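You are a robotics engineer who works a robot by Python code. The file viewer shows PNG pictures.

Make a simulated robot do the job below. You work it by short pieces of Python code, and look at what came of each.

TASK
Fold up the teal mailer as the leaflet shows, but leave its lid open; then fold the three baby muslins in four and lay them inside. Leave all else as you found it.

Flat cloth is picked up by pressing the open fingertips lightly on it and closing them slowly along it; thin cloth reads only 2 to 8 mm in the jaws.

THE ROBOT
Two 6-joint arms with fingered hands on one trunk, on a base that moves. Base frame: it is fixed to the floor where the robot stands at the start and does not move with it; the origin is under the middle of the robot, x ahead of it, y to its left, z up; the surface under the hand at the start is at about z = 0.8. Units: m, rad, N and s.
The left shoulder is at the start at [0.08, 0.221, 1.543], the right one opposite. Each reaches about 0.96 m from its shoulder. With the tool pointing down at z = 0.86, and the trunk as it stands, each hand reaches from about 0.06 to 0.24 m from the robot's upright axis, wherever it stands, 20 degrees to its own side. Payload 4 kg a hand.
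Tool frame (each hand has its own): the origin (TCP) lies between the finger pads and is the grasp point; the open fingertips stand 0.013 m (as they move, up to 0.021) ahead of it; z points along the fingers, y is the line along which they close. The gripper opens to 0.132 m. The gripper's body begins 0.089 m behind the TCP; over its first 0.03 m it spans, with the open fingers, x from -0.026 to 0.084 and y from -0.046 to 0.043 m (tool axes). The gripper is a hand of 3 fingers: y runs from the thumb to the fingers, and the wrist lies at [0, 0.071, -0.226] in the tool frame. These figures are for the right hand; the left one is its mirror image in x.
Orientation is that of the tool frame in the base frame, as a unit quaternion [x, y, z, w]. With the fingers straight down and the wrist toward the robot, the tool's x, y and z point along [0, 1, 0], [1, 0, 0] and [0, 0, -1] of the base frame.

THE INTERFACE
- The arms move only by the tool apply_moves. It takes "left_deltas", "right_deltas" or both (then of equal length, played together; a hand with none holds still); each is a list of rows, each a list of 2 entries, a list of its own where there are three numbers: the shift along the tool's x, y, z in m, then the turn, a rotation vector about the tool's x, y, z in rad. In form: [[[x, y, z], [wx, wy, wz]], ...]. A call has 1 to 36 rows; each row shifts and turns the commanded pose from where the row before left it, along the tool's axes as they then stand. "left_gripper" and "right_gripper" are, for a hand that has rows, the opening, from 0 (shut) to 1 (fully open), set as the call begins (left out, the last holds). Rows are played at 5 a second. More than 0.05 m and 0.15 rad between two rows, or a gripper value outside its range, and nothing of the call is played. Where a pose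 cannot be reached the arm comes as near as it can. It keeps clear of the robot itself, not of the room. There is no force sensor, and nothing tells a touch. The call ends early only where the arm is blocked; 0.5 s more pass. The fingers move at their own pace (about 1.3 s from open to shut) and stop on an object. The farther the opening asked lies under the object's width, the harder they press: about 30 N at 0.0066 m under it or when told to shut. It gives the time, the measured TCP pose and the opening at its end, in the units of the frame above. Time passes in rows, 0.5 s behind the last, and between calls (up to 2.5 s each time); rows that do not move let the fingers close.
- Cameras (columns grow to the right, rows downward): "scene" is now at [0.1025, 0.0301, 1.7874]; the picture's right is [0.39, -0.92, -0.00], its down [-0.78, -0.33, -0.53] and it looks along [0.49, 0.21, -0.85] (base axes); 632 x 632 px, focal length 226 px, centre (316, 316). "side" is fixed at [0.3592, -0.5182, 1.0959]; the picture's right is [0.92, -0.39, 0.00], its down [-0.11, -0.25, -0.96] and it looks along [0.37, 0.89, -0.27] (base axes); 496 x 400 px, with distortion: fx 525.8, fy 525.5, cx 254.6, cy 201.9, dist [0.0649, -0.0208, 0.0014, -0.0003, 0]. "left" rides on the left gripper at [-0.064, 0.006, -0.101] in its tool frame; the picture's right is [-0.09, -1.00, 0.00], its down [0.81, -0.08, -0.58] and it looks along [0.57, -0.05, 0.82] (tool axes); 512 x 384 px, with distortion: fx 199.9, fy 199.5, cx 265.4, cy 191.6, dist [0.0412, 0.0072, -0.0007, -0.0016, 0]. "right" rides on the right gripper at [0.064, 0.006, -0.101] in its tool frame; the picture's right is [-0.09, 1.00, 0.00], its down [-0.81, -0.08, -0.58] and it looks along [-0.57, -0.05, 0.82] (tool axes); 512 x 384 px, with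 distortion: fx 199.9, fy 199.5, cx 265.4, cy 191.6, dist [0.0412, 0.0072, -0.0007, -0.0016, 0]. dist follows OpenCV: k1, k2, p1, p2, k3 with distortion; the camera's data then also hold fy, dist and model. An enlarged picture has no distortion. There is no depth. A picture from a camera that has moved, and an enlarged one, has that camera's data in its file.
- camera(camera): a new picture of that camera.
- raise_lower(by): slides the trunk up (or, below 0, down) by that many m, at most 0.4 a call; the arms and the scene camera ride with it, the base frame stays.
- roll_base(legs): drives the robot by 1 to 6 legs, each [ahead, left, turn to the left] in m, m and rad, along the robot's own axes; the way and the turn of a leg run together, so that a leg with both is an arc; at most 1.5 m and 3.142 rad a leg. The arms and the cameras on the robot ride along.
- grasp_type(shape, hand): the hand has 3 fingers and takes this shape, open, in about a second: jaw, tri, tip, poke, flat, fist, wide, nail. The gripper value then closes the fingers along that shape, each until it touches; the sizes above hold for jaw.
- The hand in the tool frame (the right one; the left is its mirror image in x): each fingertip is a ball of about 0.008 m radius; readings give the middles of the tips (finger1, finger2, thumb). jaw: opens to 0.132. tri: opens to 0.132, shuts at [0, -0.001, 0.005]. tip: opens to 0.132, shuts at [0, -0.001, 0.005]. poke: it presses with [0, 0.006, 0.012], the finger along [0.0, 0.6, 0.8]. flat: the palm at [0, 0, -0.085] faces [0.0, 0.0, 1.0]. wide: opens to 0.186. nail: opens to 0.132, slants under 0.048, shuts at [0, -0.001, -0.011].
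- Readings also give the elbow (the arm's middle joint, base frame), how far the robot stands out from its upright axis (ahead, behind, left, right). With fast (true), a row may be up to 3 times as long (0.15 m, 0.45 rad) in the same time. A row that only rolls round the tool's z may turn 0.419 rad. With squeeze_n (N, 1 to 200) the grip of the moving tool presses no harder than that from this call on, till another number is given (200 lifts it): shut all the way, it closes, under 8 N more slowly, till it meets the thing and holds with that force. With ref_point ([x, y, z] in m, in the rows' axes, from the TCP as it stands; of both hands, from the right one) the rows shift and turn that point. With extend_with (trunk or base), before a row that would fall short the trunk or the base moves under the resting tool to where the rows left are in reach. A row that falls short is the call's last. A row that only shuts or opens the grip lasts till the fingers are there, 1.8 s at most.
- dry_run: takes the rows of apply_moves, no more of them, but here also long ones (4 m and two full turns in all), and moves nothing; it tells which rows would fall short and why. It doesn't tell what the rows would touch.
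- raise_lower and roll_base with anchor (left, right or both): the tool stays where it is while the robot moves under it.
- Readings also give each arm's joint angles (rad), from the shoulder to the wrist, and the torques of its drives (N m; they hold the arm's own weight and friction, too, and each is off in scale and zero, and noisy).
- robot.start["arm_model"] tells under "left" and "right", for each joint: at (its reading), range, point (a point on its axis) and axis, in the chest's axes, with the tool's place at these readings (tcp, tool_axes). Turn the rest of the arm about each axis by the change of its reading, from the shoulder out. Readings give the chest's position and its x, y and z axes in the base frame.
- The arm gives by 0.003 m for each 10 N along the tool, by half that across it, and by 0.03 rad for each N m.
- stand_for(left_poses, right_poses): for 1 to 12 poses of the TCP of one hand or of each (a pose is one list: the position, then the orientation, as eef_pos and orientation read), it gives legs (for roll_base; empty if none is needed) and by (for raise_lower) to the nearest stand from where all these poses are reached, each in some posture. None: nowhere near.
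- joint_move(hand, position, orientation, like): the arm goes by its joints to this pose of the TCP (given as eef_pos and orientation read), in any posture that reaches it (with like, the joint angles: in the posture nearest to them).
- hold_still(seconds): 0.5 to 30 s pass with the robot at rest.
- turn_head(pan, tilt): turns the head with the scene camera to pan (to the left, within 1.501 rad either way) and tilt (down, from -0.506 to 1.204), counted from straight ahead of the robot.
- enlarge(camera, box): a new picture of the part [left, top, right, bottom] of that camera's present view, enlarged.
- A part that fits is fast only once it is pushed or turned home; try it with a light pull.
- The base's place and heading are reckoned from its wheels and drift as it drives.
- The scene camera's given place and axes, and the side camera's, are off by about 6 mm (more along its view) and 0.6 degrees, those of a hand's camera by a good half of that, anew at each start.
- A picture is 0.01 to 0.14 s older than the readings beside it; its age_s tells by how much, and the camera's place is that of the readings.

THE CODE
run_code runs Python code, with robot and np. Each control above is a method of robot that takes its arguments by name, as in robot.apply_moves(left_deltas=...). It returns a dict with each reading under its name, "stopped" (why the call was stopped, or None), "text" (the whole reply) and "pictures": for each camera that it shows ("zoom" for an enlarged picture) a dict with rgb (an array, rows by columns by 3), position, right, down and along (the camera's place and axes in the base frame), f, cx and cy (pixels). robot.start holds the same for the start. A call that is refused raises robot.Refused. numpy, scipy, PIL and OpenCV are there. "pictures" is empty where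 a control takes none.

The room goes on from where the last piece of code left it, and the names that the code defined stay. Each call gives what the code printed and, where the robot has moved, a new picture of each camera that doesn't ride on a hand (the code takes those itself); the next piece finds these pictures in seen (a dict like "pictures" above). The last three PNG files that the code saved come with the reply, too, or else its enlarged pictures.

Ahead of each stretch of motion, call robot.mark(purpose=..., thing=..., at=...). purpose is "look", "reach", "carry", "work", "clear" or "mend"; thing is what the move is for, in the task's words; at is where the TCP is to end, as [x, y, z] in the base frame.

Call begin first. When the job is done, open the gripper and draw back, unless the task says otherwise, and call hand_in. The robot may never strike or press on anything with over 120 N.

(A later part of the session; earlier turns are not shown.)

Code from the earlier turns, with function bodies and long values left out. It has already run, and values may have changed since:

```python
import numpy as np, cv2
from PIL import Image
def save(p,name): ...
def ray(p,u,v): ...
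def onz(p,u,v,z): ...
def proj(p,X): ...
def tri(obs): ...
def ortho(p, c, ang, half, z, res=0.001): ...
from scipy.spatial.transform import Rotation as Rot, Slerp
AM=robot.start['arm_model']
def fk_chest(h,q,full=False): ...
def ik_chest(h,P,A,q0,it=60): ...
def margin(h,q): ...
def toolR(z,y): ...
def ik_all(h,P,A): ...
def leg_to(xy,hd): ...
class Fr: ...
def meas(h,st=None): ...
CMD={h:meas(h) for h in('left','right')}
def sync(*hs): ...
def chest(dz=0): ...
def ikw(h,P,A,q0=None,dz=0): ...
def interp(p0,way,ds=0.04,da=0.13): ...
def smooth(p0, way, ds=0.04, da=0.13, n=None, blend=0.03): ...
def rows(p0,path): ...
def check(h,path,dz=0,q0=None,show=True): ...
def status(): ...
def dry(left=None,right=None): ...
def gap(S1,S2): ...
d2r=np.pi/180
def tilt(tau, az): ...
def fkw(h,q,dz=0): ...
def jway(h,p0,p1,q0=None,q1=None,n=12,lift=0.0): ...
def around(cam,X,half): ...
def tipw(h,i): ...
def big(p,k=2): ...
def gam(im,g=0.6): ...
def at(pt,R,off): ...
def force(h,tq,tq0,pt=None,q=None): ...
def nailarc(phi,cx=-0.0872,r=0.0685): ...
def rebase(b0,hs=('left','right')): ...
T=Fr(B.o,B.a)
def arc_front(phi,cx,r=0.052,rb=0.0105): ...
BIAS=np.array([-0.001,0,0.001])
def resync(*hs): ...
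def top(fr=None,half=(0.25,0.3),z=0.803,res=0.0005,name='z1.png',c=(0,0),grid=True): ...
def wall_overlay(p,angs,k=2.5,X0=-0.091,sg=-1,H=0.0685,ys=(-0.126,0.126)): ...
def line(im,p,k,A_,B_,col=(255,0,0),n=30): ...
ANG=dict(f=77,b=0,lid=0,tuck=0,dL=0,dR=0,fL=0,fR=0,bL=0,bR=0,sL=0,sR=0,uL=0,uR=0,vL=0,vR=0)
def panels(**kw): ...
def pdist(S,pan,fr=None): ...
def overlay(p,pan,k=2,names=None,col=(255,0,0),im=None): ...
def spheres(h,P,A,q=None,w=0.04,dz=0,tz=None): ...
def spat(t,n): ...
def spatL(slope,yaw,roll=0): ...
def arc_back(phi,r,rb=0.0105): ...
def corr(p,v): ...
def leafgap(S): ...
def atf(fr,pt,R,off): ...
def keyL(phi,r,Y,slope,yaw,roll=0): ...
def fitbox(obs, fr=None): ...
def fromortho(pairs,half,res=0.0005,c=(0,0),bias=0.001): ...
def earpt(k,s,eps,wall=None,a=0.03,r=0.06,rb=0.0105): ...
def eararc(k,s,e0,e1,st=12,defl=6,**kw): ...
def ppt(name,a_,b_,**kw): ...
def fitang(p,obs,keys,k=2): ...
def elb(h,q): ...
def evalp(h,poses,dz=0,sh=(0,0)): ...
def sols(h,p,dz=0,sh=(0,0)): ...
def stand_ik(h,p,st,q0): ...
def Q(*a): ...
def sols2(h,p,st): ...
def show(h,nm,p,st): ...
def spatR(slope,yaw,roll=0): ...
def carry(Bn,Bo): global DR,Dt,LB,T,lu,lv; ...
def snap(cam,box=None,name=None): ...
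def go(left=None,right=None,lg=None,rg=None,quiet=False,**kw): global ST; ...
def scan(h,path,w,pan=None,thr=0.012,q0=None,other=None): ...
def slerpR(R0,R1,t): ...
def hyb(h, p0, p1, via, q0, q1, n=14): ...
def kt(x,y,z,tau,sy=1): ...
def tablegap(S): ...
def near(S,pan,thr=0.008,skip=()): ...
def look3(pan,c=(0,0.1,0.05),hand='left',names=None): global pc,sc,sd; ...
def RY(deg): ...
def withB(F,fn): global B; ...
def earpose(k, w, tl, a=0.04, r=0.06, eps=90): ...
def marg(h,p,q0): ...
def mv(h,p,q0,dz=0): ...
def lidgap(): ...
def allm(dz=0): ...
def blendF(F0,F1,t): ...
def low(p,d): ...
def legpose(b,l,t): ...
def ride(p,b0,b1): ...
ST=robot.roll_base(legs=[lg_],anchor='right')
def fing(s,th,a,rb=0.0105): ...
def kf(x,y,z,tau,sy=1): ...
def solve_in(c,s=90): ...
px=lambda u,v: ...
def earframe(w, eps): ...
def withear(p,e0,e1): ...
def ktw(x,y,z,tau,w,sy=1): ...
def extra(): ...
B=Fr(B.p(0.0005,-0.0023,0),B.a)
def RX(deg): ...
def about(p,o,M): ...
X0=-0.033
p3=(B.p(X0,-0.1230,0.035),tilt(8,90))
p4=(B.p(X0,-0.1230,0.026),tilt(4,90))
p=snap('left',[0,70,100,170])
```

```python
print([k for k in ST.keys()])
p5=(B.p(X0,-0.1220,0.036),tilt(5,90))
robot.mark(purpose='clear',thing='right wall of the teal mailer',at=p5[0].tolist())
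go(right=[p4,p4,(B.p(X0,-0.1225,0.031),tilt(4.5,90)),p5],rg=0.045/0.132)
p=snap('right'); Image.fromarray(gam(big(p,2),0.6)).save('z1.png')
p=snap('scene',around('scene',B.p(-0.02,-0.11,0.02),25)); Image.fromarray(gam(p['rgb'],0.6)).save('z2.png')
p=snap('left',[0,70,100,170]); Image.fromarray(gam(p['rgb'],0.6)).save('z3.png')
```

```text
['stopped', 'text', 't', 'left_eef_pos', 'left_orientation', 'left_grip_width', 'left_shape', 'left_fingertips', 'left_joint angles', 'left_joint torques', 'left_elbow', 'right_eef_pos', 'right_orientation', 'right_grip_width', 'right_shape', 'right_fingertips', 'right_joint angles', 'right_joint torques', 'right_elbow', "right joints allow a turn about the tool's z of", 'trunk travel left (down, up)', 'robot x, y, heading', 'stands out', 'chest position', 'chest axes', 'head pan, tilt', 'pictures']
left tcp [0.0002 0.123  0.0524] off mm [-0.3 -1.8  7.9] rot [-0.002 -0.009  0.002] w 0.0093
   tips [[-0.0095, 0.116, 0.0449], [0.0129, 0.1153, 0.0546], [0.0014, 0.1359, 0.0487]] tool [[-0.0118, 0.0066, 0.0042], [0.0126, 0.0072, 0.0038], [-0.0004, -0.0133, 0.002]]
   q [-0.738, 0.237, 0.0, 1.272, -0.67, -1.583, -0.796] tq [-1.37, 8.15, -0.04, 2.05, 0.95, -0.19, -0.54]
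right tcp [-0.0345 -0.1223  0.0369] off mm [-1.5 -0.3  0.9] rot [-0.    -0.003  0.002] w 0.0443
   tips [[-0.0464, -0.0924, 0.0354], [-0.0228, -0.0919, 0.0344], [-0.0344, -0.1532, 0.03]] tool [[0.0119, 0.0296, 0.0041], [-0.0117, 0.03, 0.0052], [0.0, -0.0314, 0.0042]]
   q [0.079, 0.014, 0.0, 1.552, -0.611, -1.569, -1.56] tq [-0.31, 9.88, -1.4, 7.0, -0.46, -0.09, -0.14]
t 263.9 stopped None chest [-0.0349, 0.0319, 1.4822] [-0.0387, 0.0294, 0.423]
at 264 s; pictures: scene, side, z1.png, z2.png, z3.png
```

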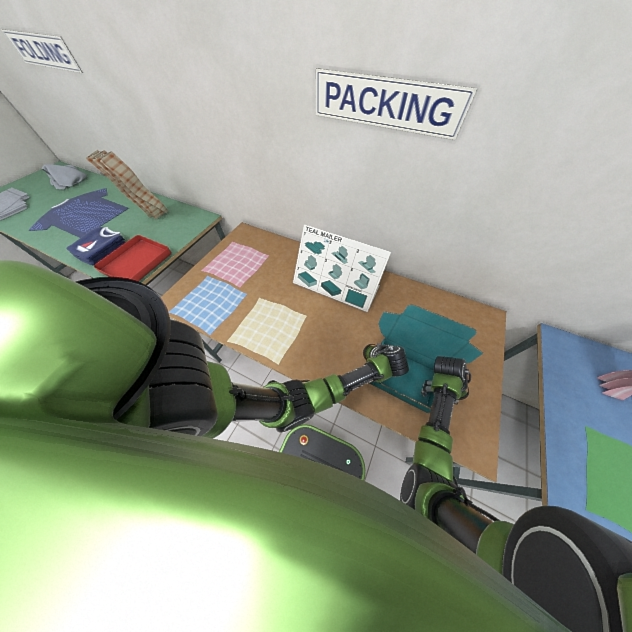

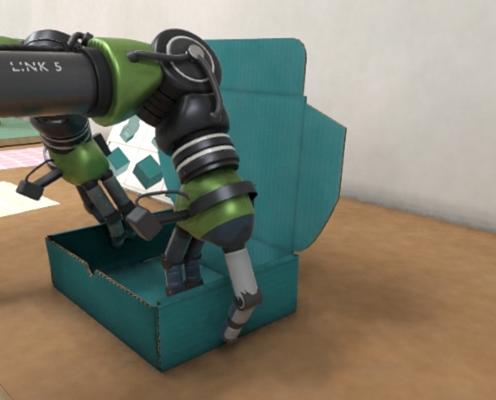

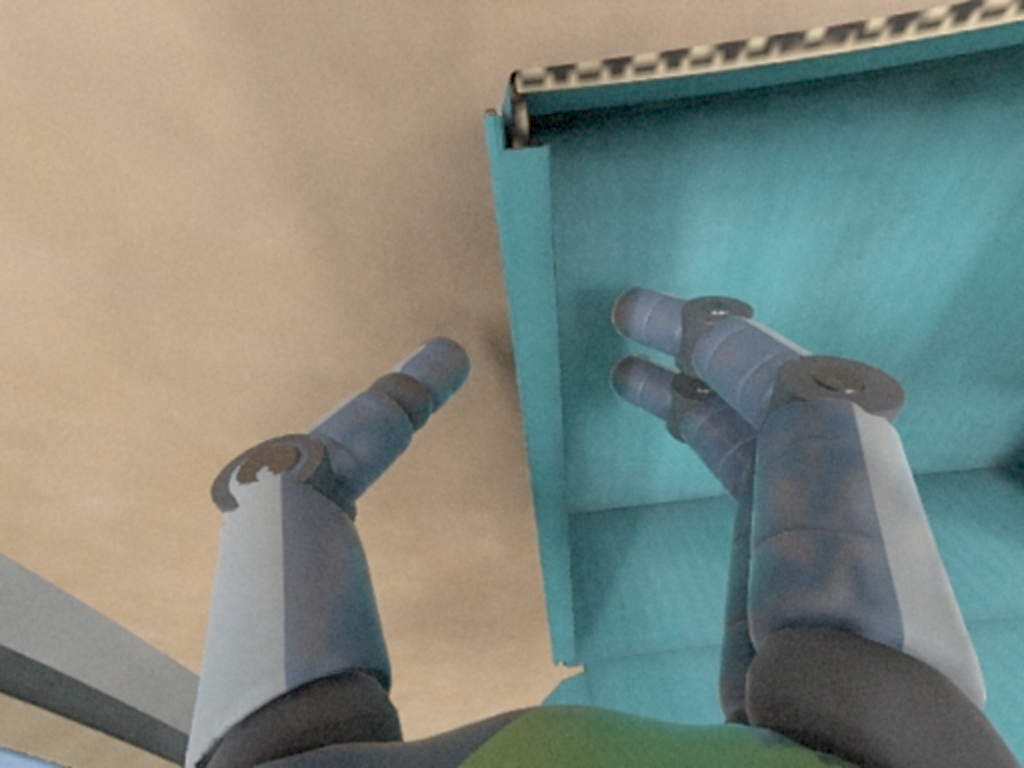

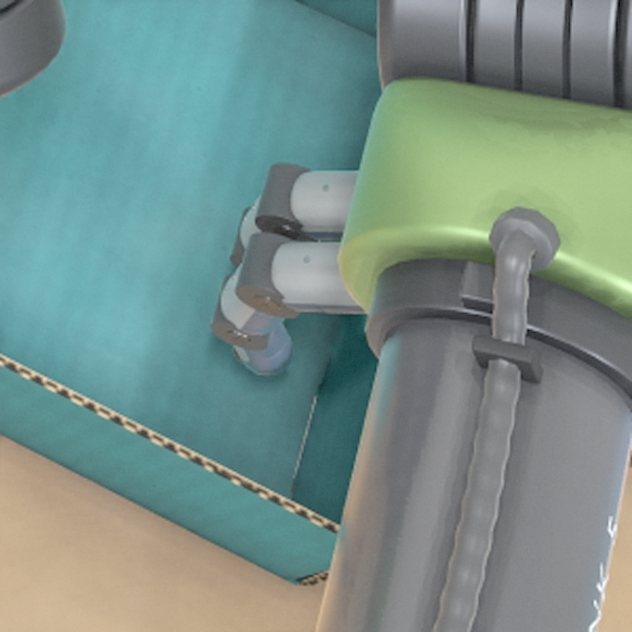

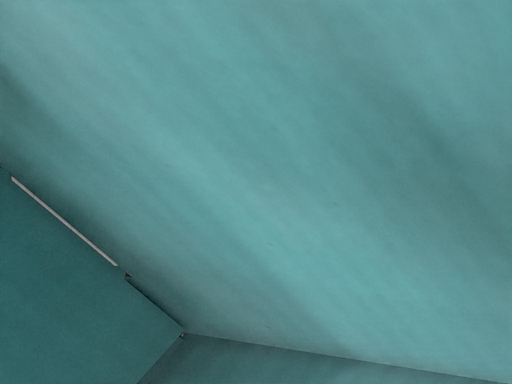

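```python
p=snap('scene',[285,215,395,325]); Image.fromarray(big(p,2)).save('z1.png')
p=top(T,half=(0.45,0.5),z=0.802,res=0.0008,name='z2.png',c=(0.03,0.75))
p=snap('scene',[160,220,320,380]); Image.fromarray(big(p,2)).save('z3.png')
print(T.o,T.a,B.o,B.a, T.inv(B.o))
```

```text
[0.6235 0.1218 0.8   ] 0.36246907338181444 [0.5005 0.0717 0.8   ] 0.3341888036000401 [-0.1328 -0.0032  0.    ]
at 264 s; pictures: z1.png, z2.png, z3.png
```

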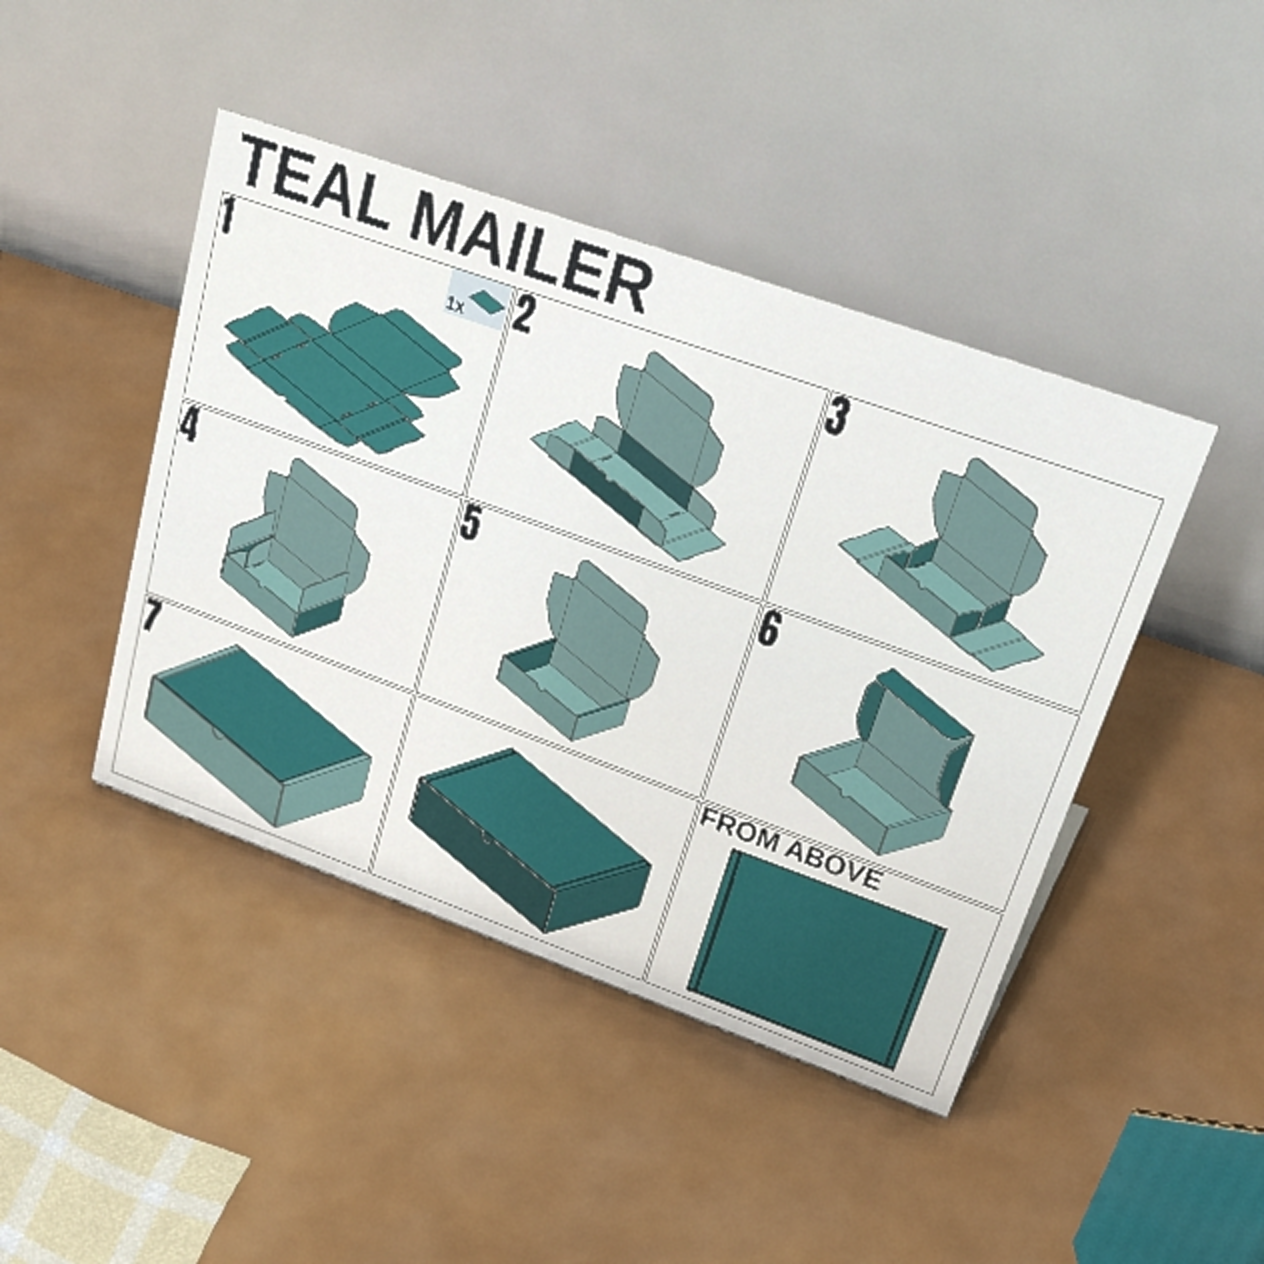

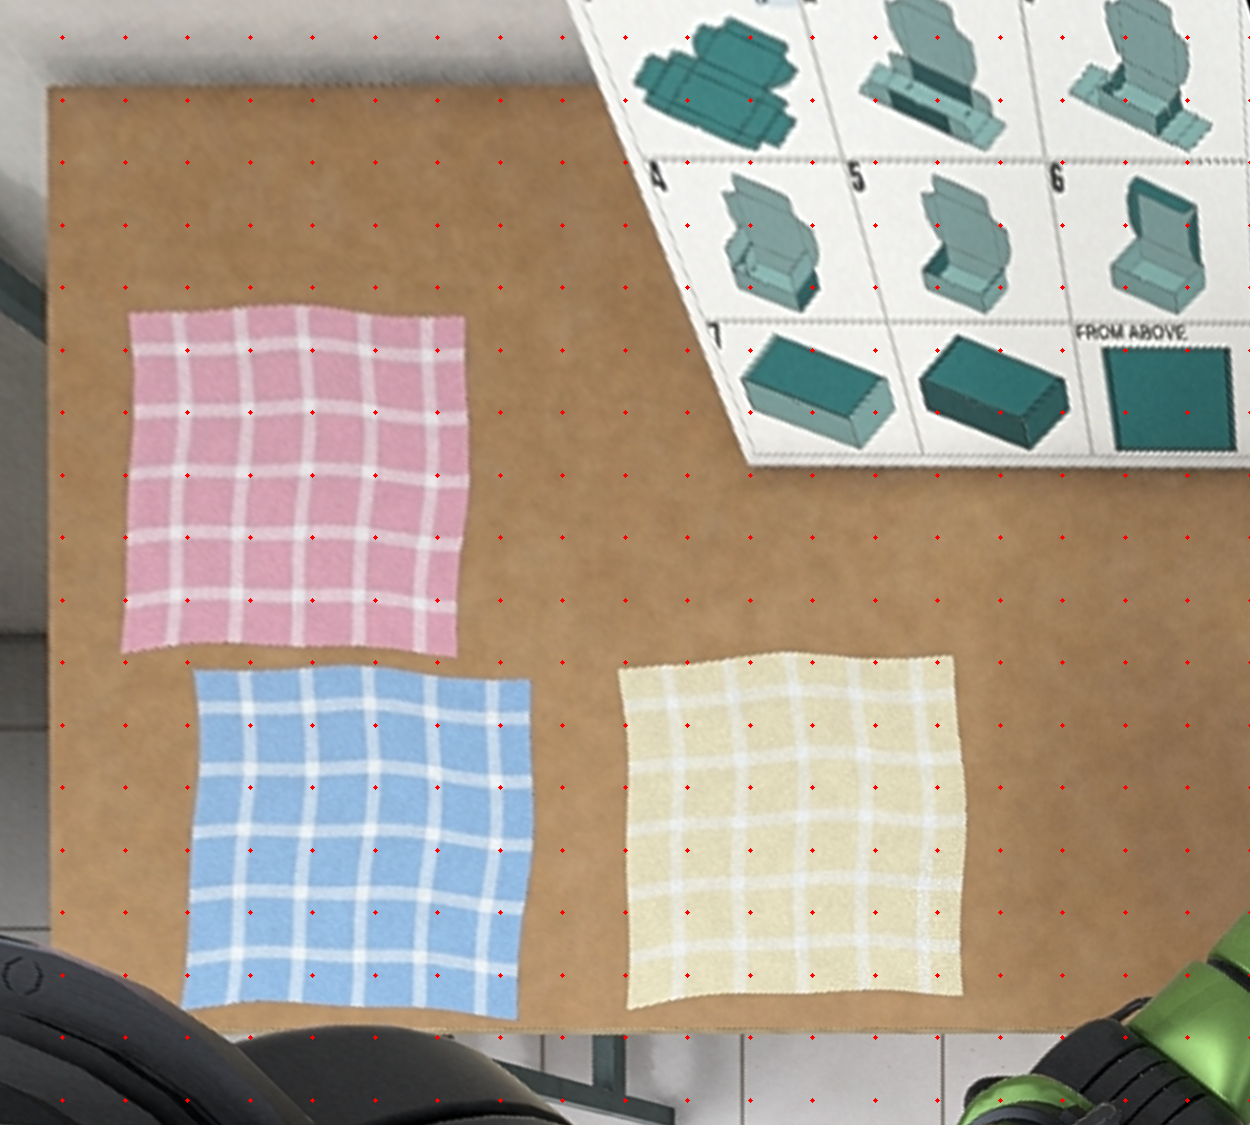

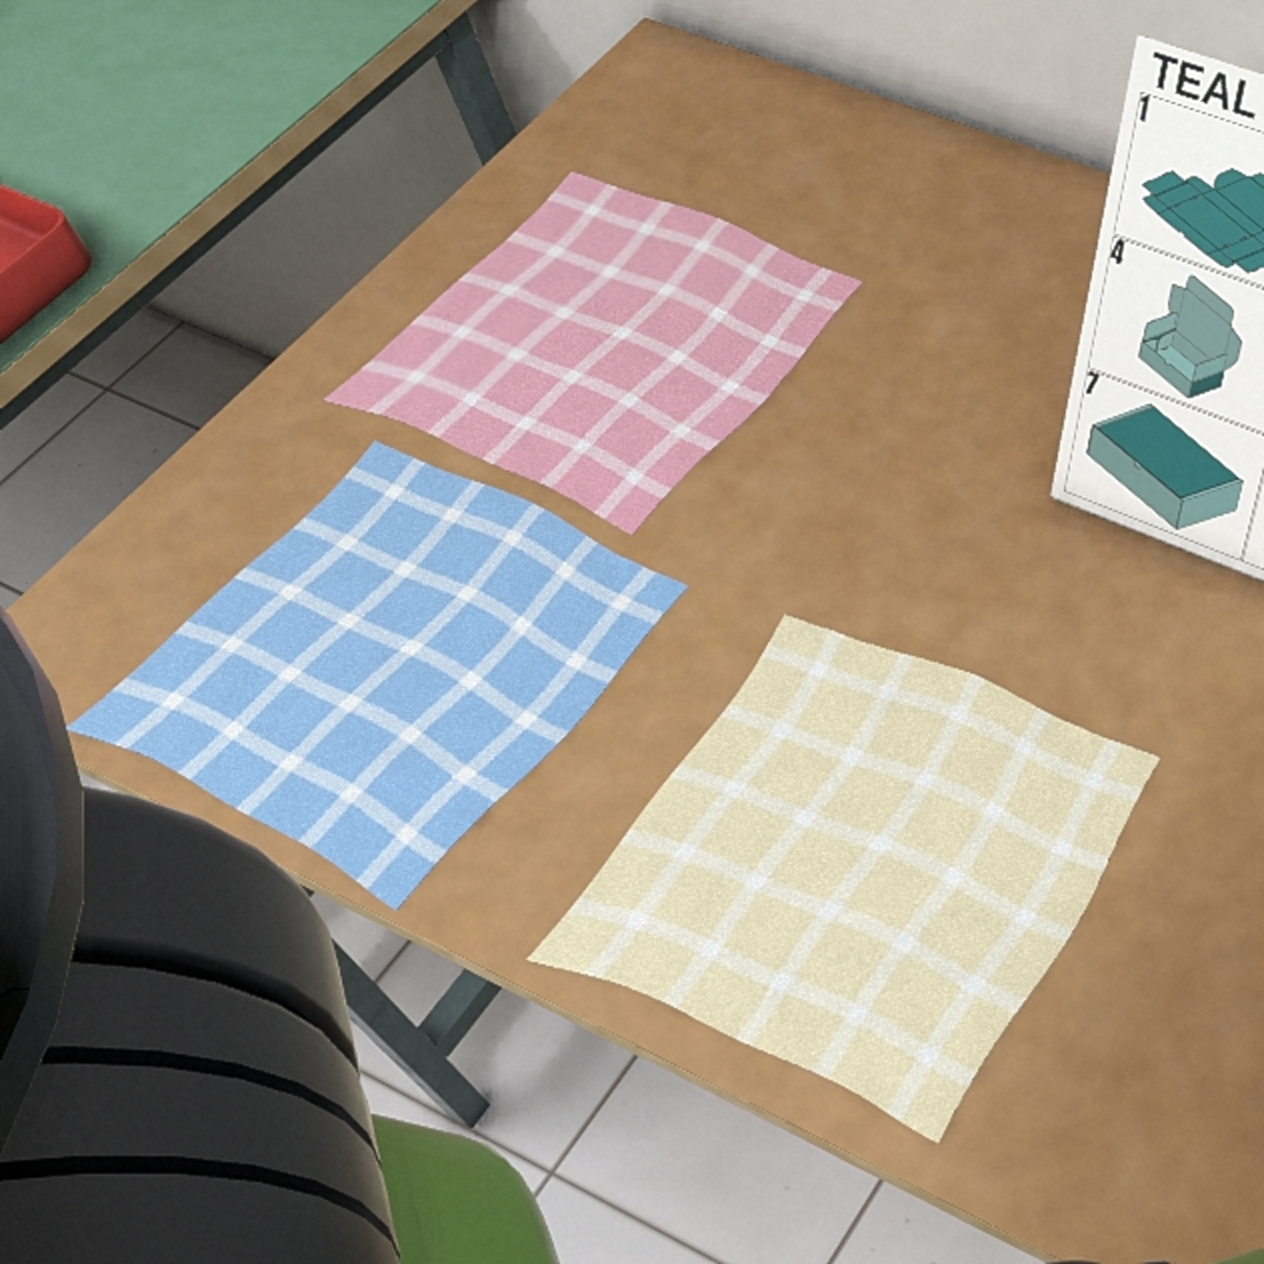

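```python
print(np.round(AM['right']['range'],2)); print(BIAS)
b=ST['robot x, y, heading']; print('base T',T.inv(np.r_[b[:2],0.8]).round(3),b[2]-T.a)
def TR(yaz,tau=0,lean=0):
    # y toward azimuth yaz (table frame); tau>0 tips the fingers' direction toward y (thumb low); lean>0 tips it about y toward +x of the tool
    a=np.array([np.cos(yaz*d2r),np.sin(yaz*d2r),0]); u=np.array([0,0,1.])
    R=T.rot(a*np.sin(tau*d2r)-u*np.cos(tau*d2r),a*np.cos(tau*d2r)+u*np.sin(tau*d2r))
    return R@Rot.from_euler('y',lean*d2r).as_matrix()
print(TR(180).round(2))
for dz in (0,-0.1):
  st=(0,0.47,0,dz); print('--- stand',st)
  for h,y in(('left',0.72),('right',0.515)):
    show(h,'pinch',(T.p(-0.185,y,0.012),TR(180)),st)
    show(h,'lift',(T.p(-0.1,y,0.15),TR(180)),st)
    show(h,'lay',(T.p(-0.18,y,0.015),TR(180,-30)),st)
  for yaz in(-90,90):
    show('right','f2 y%d'%yaz,(T.p(-0.143,0.62,0.012),TR(yaz)),st)
    show('right','over y%d'%yaz,(T.p(-0.135,-0.07,0.2),TR(yaz)),st)
    show('right','box y%d'%yaz,(T.p(-0.135,0.02,0.02),TR(yaz,30 if yaz<0 else -30)),st)
```

```text
[[-1.87  1.87]
 [-1.15  2.16]
 [ 0.    0.  ]
 [ 0.03  2.57]
 [-2.86  2.86]
 [-2.01  2.01]
 [-3.    3.  ]]
[-0.001  0.     0.001]
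base T [-0.652  0.148  0.   ] 0.06053092661818554
[[ 0.35 -0.94  0.  ]
 [-0.94 -0.35  0.  ]
 [ 0.    0.   -1.  ]]
--- stand (0, 0.47, 0, 0)
l pinch [-0.42 -0.06  1.54 -0.31 -0.84 -2.65] m0.35 el0.23; [-0.42 -0.06  1.54  2.84  0.84  0.49] m0.03 el0.23
l lift [-0.35  0.15  1.7  -0.2  -1.18 -2.84] m0.16 el0.25
l lay [-0.55 -0.25  1.52 -1.37 -0.47 -1.61] m0.91 el0.25; [-0.55 -0.25  1.52  1.77  0.47  1.53] m0.90 el0.25
r pinch [-0.3  -0.14  1.62 -0.31 -0.84 -2.66] m0.34 el0.23; [-0.3  -0.14  1.62  2.84  0.84  0.48] m0.03 el0.23
r lift [-0.22  0.07  1.79 -0.19 -1.2  -2.85] m0.15 el0.25
r lay [-0.44 -0.32  1.58 -1.4  -0.48 -1.58] m0.83 el0.26; [-0.44 -0.32  1.58  1.74  0.48  1.56] m0.83 el0.26
r f2 y-90 [-0.28  0.19  1.25  0.69 -1.25  1.75] m0.76 el0.26; [-0.28  0.19  1.25 -2.45  1.25 -1.39] m0.41 el0.26
r over y-90 
r box y-90 [ 0.72  0.51  0.8   0.14 -1.43  0.88] m0.58 el0.44
r f2 y90 [-0.55  0.4   0.94 -0.57 -1.75 -0.95] m0.25 el0.26; [-0.55  0.4   0.94  2.57  1.75  2.19] m0.25 el0.26
r over y90 [ 0.82  0.59  1.18 -0.51 -1.29 -2.31] m0.69 el0.47; [0.82 0.59 1.18 2.63 1.29 0.83] m0.23 el0.47
r box y90 [ 0.52  0.37  0.8  -1.39 -1.03 -1.31] m0.77 el0.38; [0.52 0.37 0.8  1.75 1.03 1.83] m0.77 el0.38
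--- stand (0, 0.47, 0, -0.1)
l pinch [-0.42 -0.08  1.85 -0.25 -1.12 -2.75] m0.25 el0.23
l lift [-0.35  0.23  1.9  -0.18 -1.45 -2.89] m0.11 el0.26
l lay [-0.55 -0.31  1.88 -0.92 -0.59 -2.13] m0.69 el0.26; [-0.55 -0.32  1.88  2.23  0.59  1.01] m0.64 el0.26
r pinch [-0.3  -0.15  1.92 -0.25 -1.12 -2.75] m0.25 el0.23
r lift [-0.22  0.16  1.99 -0.18 -1.48 -2.91] m0.10 el0.26
r lay [-0.44 -0.39  1.94 -0.95 -0.59 -2.09] m0.63 el0.27; [-0.44 -0.39  1.94  2.19  0.59  1.05] m0.63 el0.27
r f2 y-90 [-0.28  0.16  1.57  0.65 -1.49  1.94] m0.52 el0.26; [-0.28  0.16  1.58 -2.49  1.49 -1.2 ] m0.37 el0.26
r over y-90 
r box y-90 [ 0.72  0.44  1.22  0.14 -1.76  0.93] m0.24 el0.41
r f2 y90 
r over y90 [ 0.82  0.66  1.36 -0.49 -1.51 -2.43] m0.50 el0.48; [0.82 0.66 1.36 2.65 1.51 0.71] m0.21 el0.48
r box y90 [ 0.52  0.26  1.28 -1.2  -1.13 -1.7 ] m0.88 el0.34; [0.52 0.26 1.28 1.94 1.13 1.44] m0.88 el0.34
at 264 s; pictures: none, as the robot has not moved
```

```python
ANG.update(sR=90,uR=90,vR=90,fR=90,bR=90,f=85,b=86)
WP=0.09
b0=np.array(ST['robot x, y, heading']); s1=T.p(-0.65,0.61,0); b1=np.array([s1[0],s1[1],T.a])
goalL=(T.p(-0.187,0.722,0.12),TR(180)); goalR=(T.p(-0.181,0.513,0.12),TR(180))
gL=ride(goalL,b1,b0); gR=ride(goalR,b1,b0)
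cl,cr=CMD['left'],CMD['right']
upL=(B.p(-0.005,0.126,0.115),cl[1]); upR=(B.p(X0-0.003,-0.122,0.115),cr[1])
pl=smooth(cl,[upL,gL],0.04,0.14,blend=0.02); pr=smooth(cr,[upR,gR],0.04,0.14,blend=0.02)
n=max(len(pl),len(pr)); pl=[cl]+smooth(cl,[upL,gL],0.04,0.14,n=n,blend=0.02); pr=[cr]+smooth(cr,[upR,gR],0.04,0.14,n=n,blend=0.02)
ql=scan('left',pl,WP); qr=scan('right',pr,WP)
print([round(gap(spheres('left',*a,qa,WP),spheres('right',*b_,qb,WP)),3) for a,qa,b_,qb in zip(pl,ql,pr,qr)])
dry(pl,pr)
leg=leg_to(b1[:2],b1[2]); print(leg)
for t in np.linspace(0,1,8):
    bb=legpose(b0,leg,t); out=[]
    for h,p,q in(('left',pl[-1],ql[-1]),('right',pr[-1],qr[-1])):
        S=spheres(h,*p,q,WP); S[:,:3]=np.array([ride((s[:3],np.eye(3)),b0,bb)[0] for s in S]); out.append((near(S,panels(),0.03),round(leafgap(S),3)))
    print(round(t,2),out)
```

```text
left rows 16 err 0.0000 margin 0.22 jump 0.17 q end [-0.33 -0.13  1.93 -0.23 -1.14 -2.78]
right rows 16 err 0.0000 margin 0.26 jump 0.12 q end [-0.37 -0.1   1.9  -0.26 -1.15 -2.74]
[np.float64(0.046), np.float64(0.046), np.float64(0.047), np.float64(0.047), np.float64(0.046), np.float64(0.047), np.float64(0.048), np.float64(0.05), np.float64(0.053), np.float64(0.057), np.float64(0.062), np.float64(0.068), np.float64(0.074), np.float64(0.08), np.float64(0.086), np.float64(0.089)]
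every row is in reach
left fingertips at the last pose, as now bent (base frame): [[0.325, 0.328, 0.917], [0.335, 0.307, 0.917], [0.348, 0.326, 0.919]]
right fingertips at the last pose, as now bent (base frame): [[0.405, 0.109, 0.916], [0.395, 0.131, 0.916], [0.456, 0.145, 0.917]]
[0.015944807963241162, 0.4613637530640384, -0.06053092661818554]
0.0 [('', 0.264), ('', 0.285)]
0.14 [('', 0.263), ('', 0.262)]
0.29 [('', 0.262), ('', 0.251)]
0.43 [('', 0.261), ('', 0.251)]
0.57 [('', 0.259), ('', 0.251)]
0.71 [('', 0.257), ('', 0.25)]
0.86 [('', 0.255), ('', 0.249)]
1.0 [('', 0.264), ('', 0.247)]
at 264 s; pictures: scene, side
```

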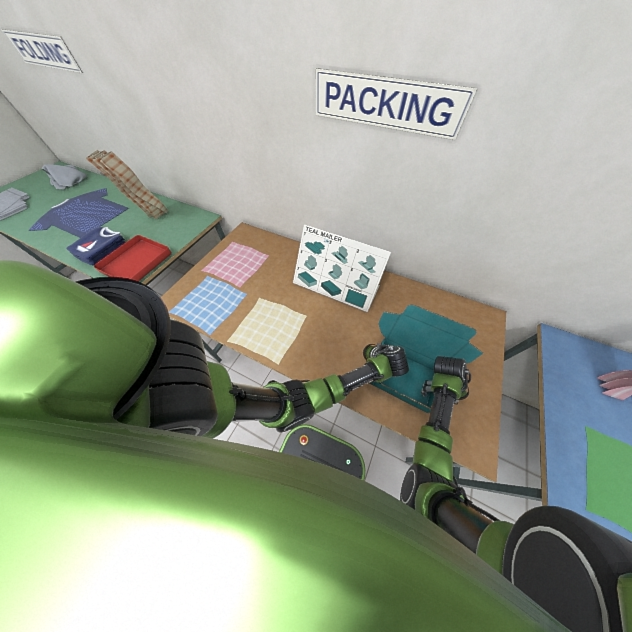

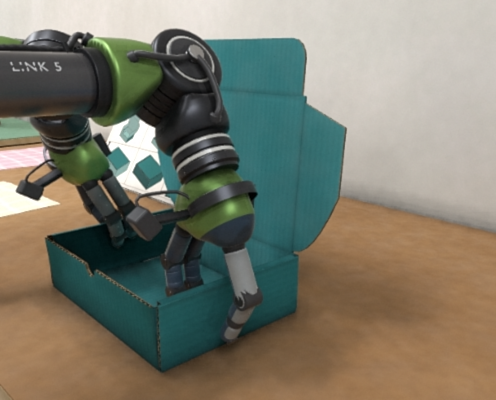

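```python
robot.mark(purpose='clear',thing='teal mailer',at=pr[-1][0].tolist())
go(left=pl,right=pr,lg=WP/0.132,rg=WP/0.132)
look3(panels(),c=(0,0,0.05),hand='right')
```

```text
left tcp [-0.0726  0.2886  0.1216] off mm [-0.6 -1.   1.6] rot [-0.003 -0.002  0.005] w 0.089
   tips [[-0.126, 0.2949, 0.1163], [-0.1237, 0.2718, 0.1166], [-0.019, 0.2929, 0.1178]] tool [[-0.0113, 0.0526, 0.0051], [0.0119, 0.0524, 0.0049], [0.0007, -0.0538, 0.0039]]
   q [-0.346, -0.143, 0.0, 1.948, -0.244, -1.145, -2.765] tq [-1.17, 7.0, 0.27, 7.5, -0.34, 0.43, -0.14]
right tcp [-0.0488  0.082   0.1214] off mm [-1.3  0.2  1.4] rot [-0.004  0.002  0.003] w 0.0893
   tips [[-0.1007, 0.065, 0.1162], [-0.1031, 0.0887, 0.1163], [0.0044, 0.0869, 0.1166]] tool [[0.0122, 0.0532, 0.0054], [-0.0116, 0.0534, 0.0052], [0.0, -0.0535, 0.0047]]
   q [-0.377, -0.115, 0.0, 1.92, -0.262, -1.155, -2.745] tq [-0.26, 7.78, -1.65, 7.5, -0.16, 0.58, -0.02]
t 269.0 stopped None chest [-0.0343, 0.033, 1.4821] [-0.0387, 0.0294, 0.423]
at 269 s; pictures: scene, side, z1.png, z2.png, z3.png
```

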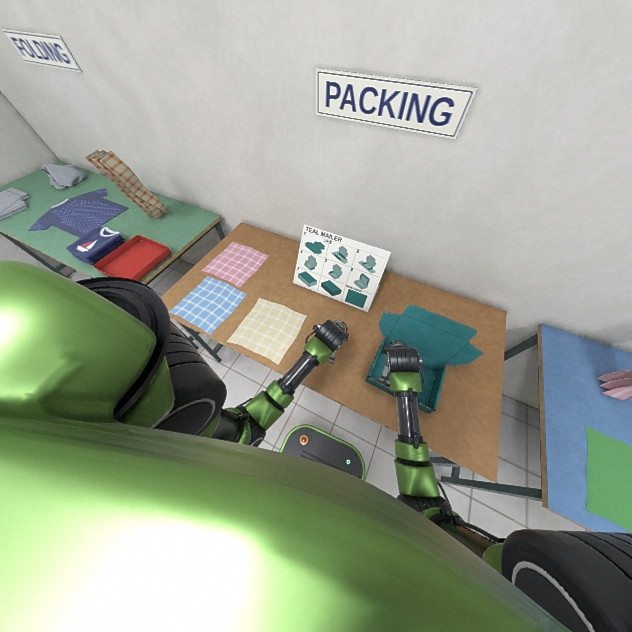

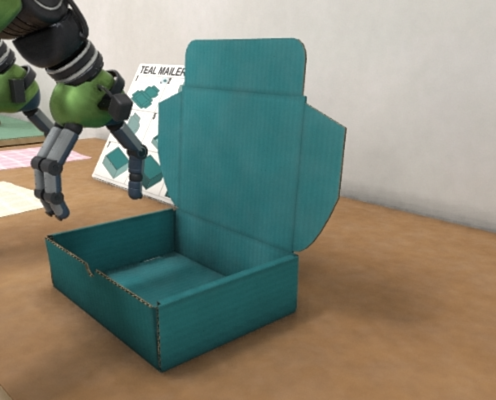

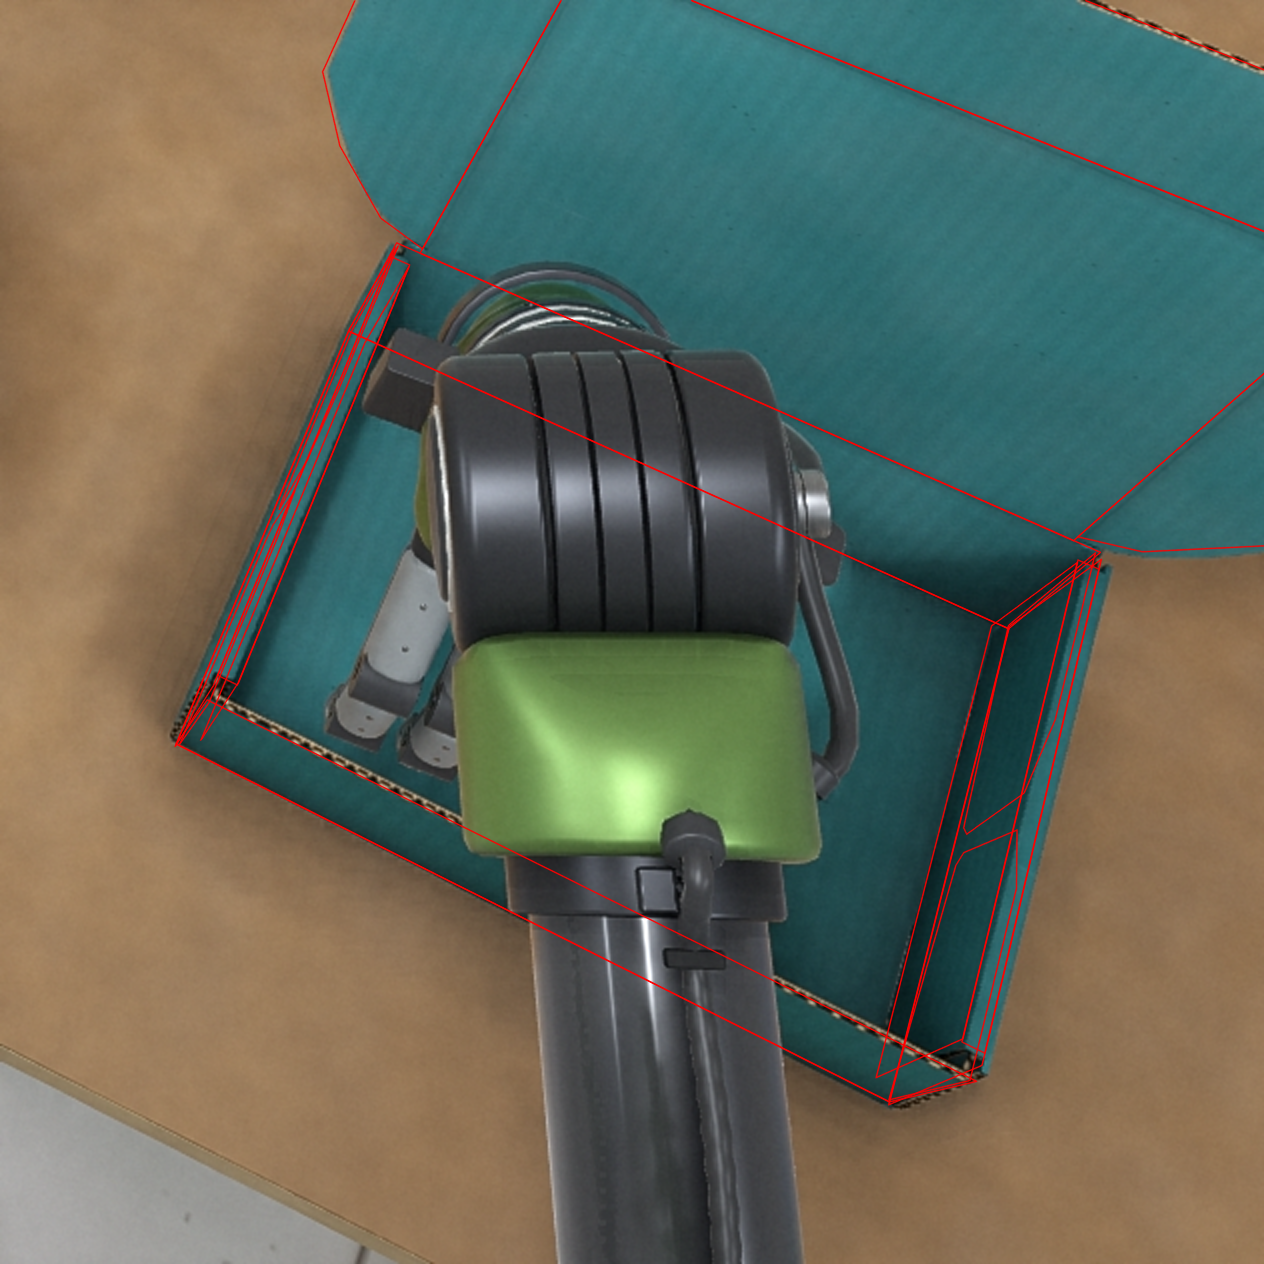

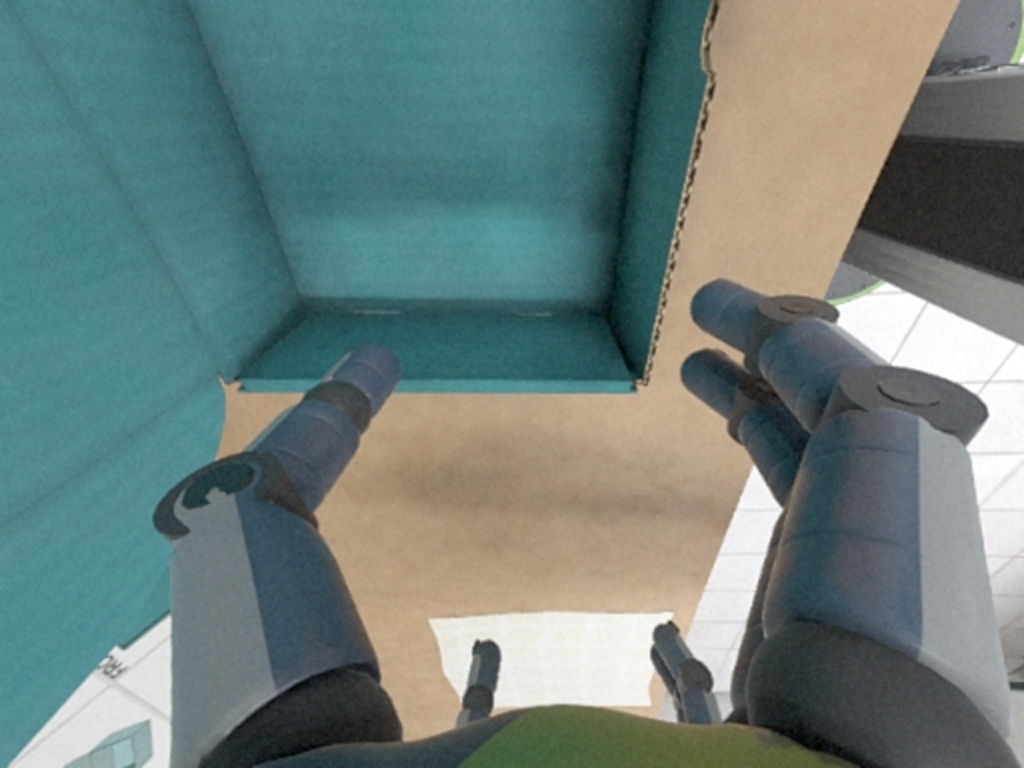

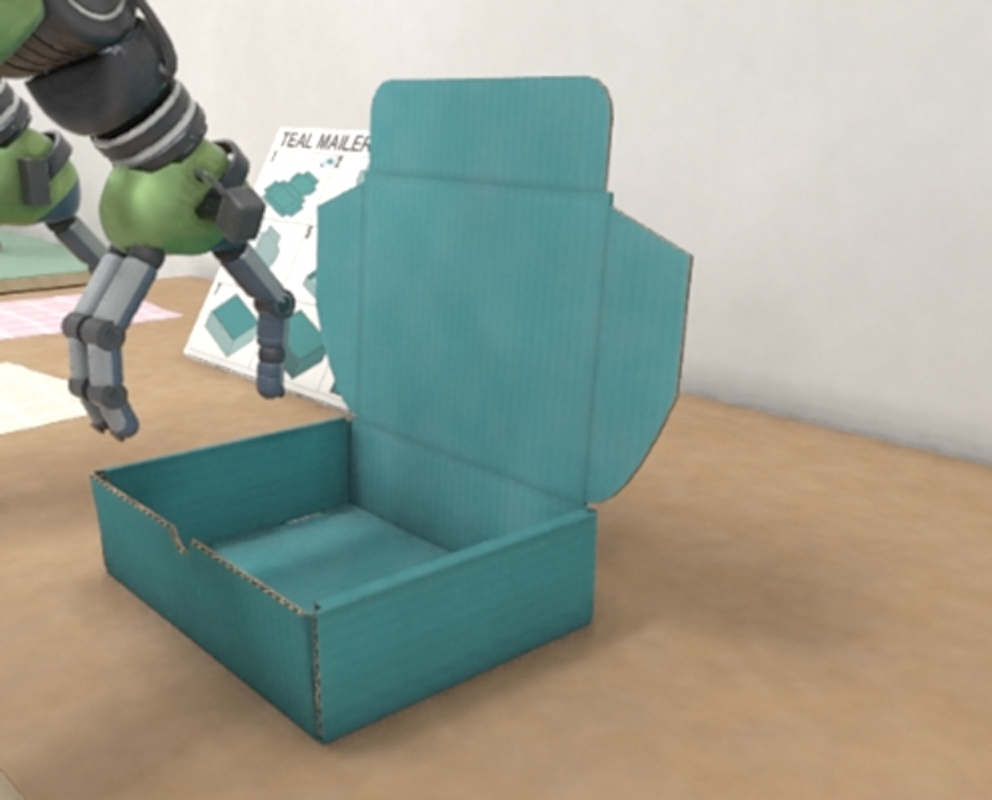

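```python
def drive(xy,hd=None):
    global ST
    s=T.p(xy[0],xy[1],0); leg=leg_to(s[:2],T.a if hd is None else T.a+hd)
    ST=robot.roll_base(legs=[leg]); resync()
    b=ST['robot x, y, heading']; print('leg',np.round(leg,3),'stopped',ST['stopped'],'base T',T.inv(np.r_[b[:2],0.8]).round(3),round(b[2]-T.a,3),'t',ST['t'])
def stT():
    for h in('left','right'):
        P,A=meas(h); Pc,Ac=CMD[h]
        print(h[0],'tcp',T.inv(P).round(4),'off mm',((P-Pc)@T.R*1000).round(1),'rot',(Rot.from_matrix(A@Ac.T).as_rotvec()@T.R).round(3),'w',ST[h+'_grip_width'],'tips',[T.inv(P+A@np.array(t)).round(4).tolist() for t in ST[h+'_fingertips']])
        print('   q',ST[h+'_joint angles'],'tq',ST[h+'_joint torques'])
    print('t',ST['t'],'stopped',ST['stopped'])
robot.mark(purpose='reach',thing='yellow muslin',at=goalR[0].tolist())
drive((-0.65,0.61))
stT()
p=top(T,half=(0.4,0.75),z=0.802,res=0.001,name='z1.png',c=(0.03,0.55))
for i,h in enumerate(('left','right')):
    p=snap(h); im=ortho(p,T.p(-0.185,0.618,0),T.a,(0.2,0.2),0.802,0.0005); Image.fromarray(im).save('z%d.png'%(i+2))
```

```text
leg [ 0.016  0.461 -0.061] stopped None base T [-0.644  0.616  0.   ] -0.005 t 272.1
l tcp [-0.1841  0.7205  0.1222] off mm [-1.  0.  1.] rot [0. 0. 0.] w 0.089 tips [[-0.2367, 0.7318, 0.117], [-0.2365, 0.7086, 0.1173], [-0.1303, 0.7198, 0.1184]]
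   q [-0.346, -0.145, 0.0, 1.95, -0.244, -1.147, -2.763] tq [-0.22, 6.87, 0.16, 7.3, -0.27, 0.45, -0.22]
r tcp [-0.1793  0.5123  0.1212] off mm [-1.  0.  1.] rot [0. 0. 0.] w 0.0893 tips [[-0.2325, 0.5002, 0.1159], [-0.2326, 0.524, 0.1161], [-0.1258, 0.5121, 0.1164]]
   q [-0.377, -0.115, 0.0, 1.92, -0.262, -1.155, -2.744] tq [-0.9, 8.58, -1.48, 7.09, -0.23, 0.48, -0.08]
t 272.1 stopped None
at 272 s; pictures: scene, side, z1.png, z2.png, z3.png
```

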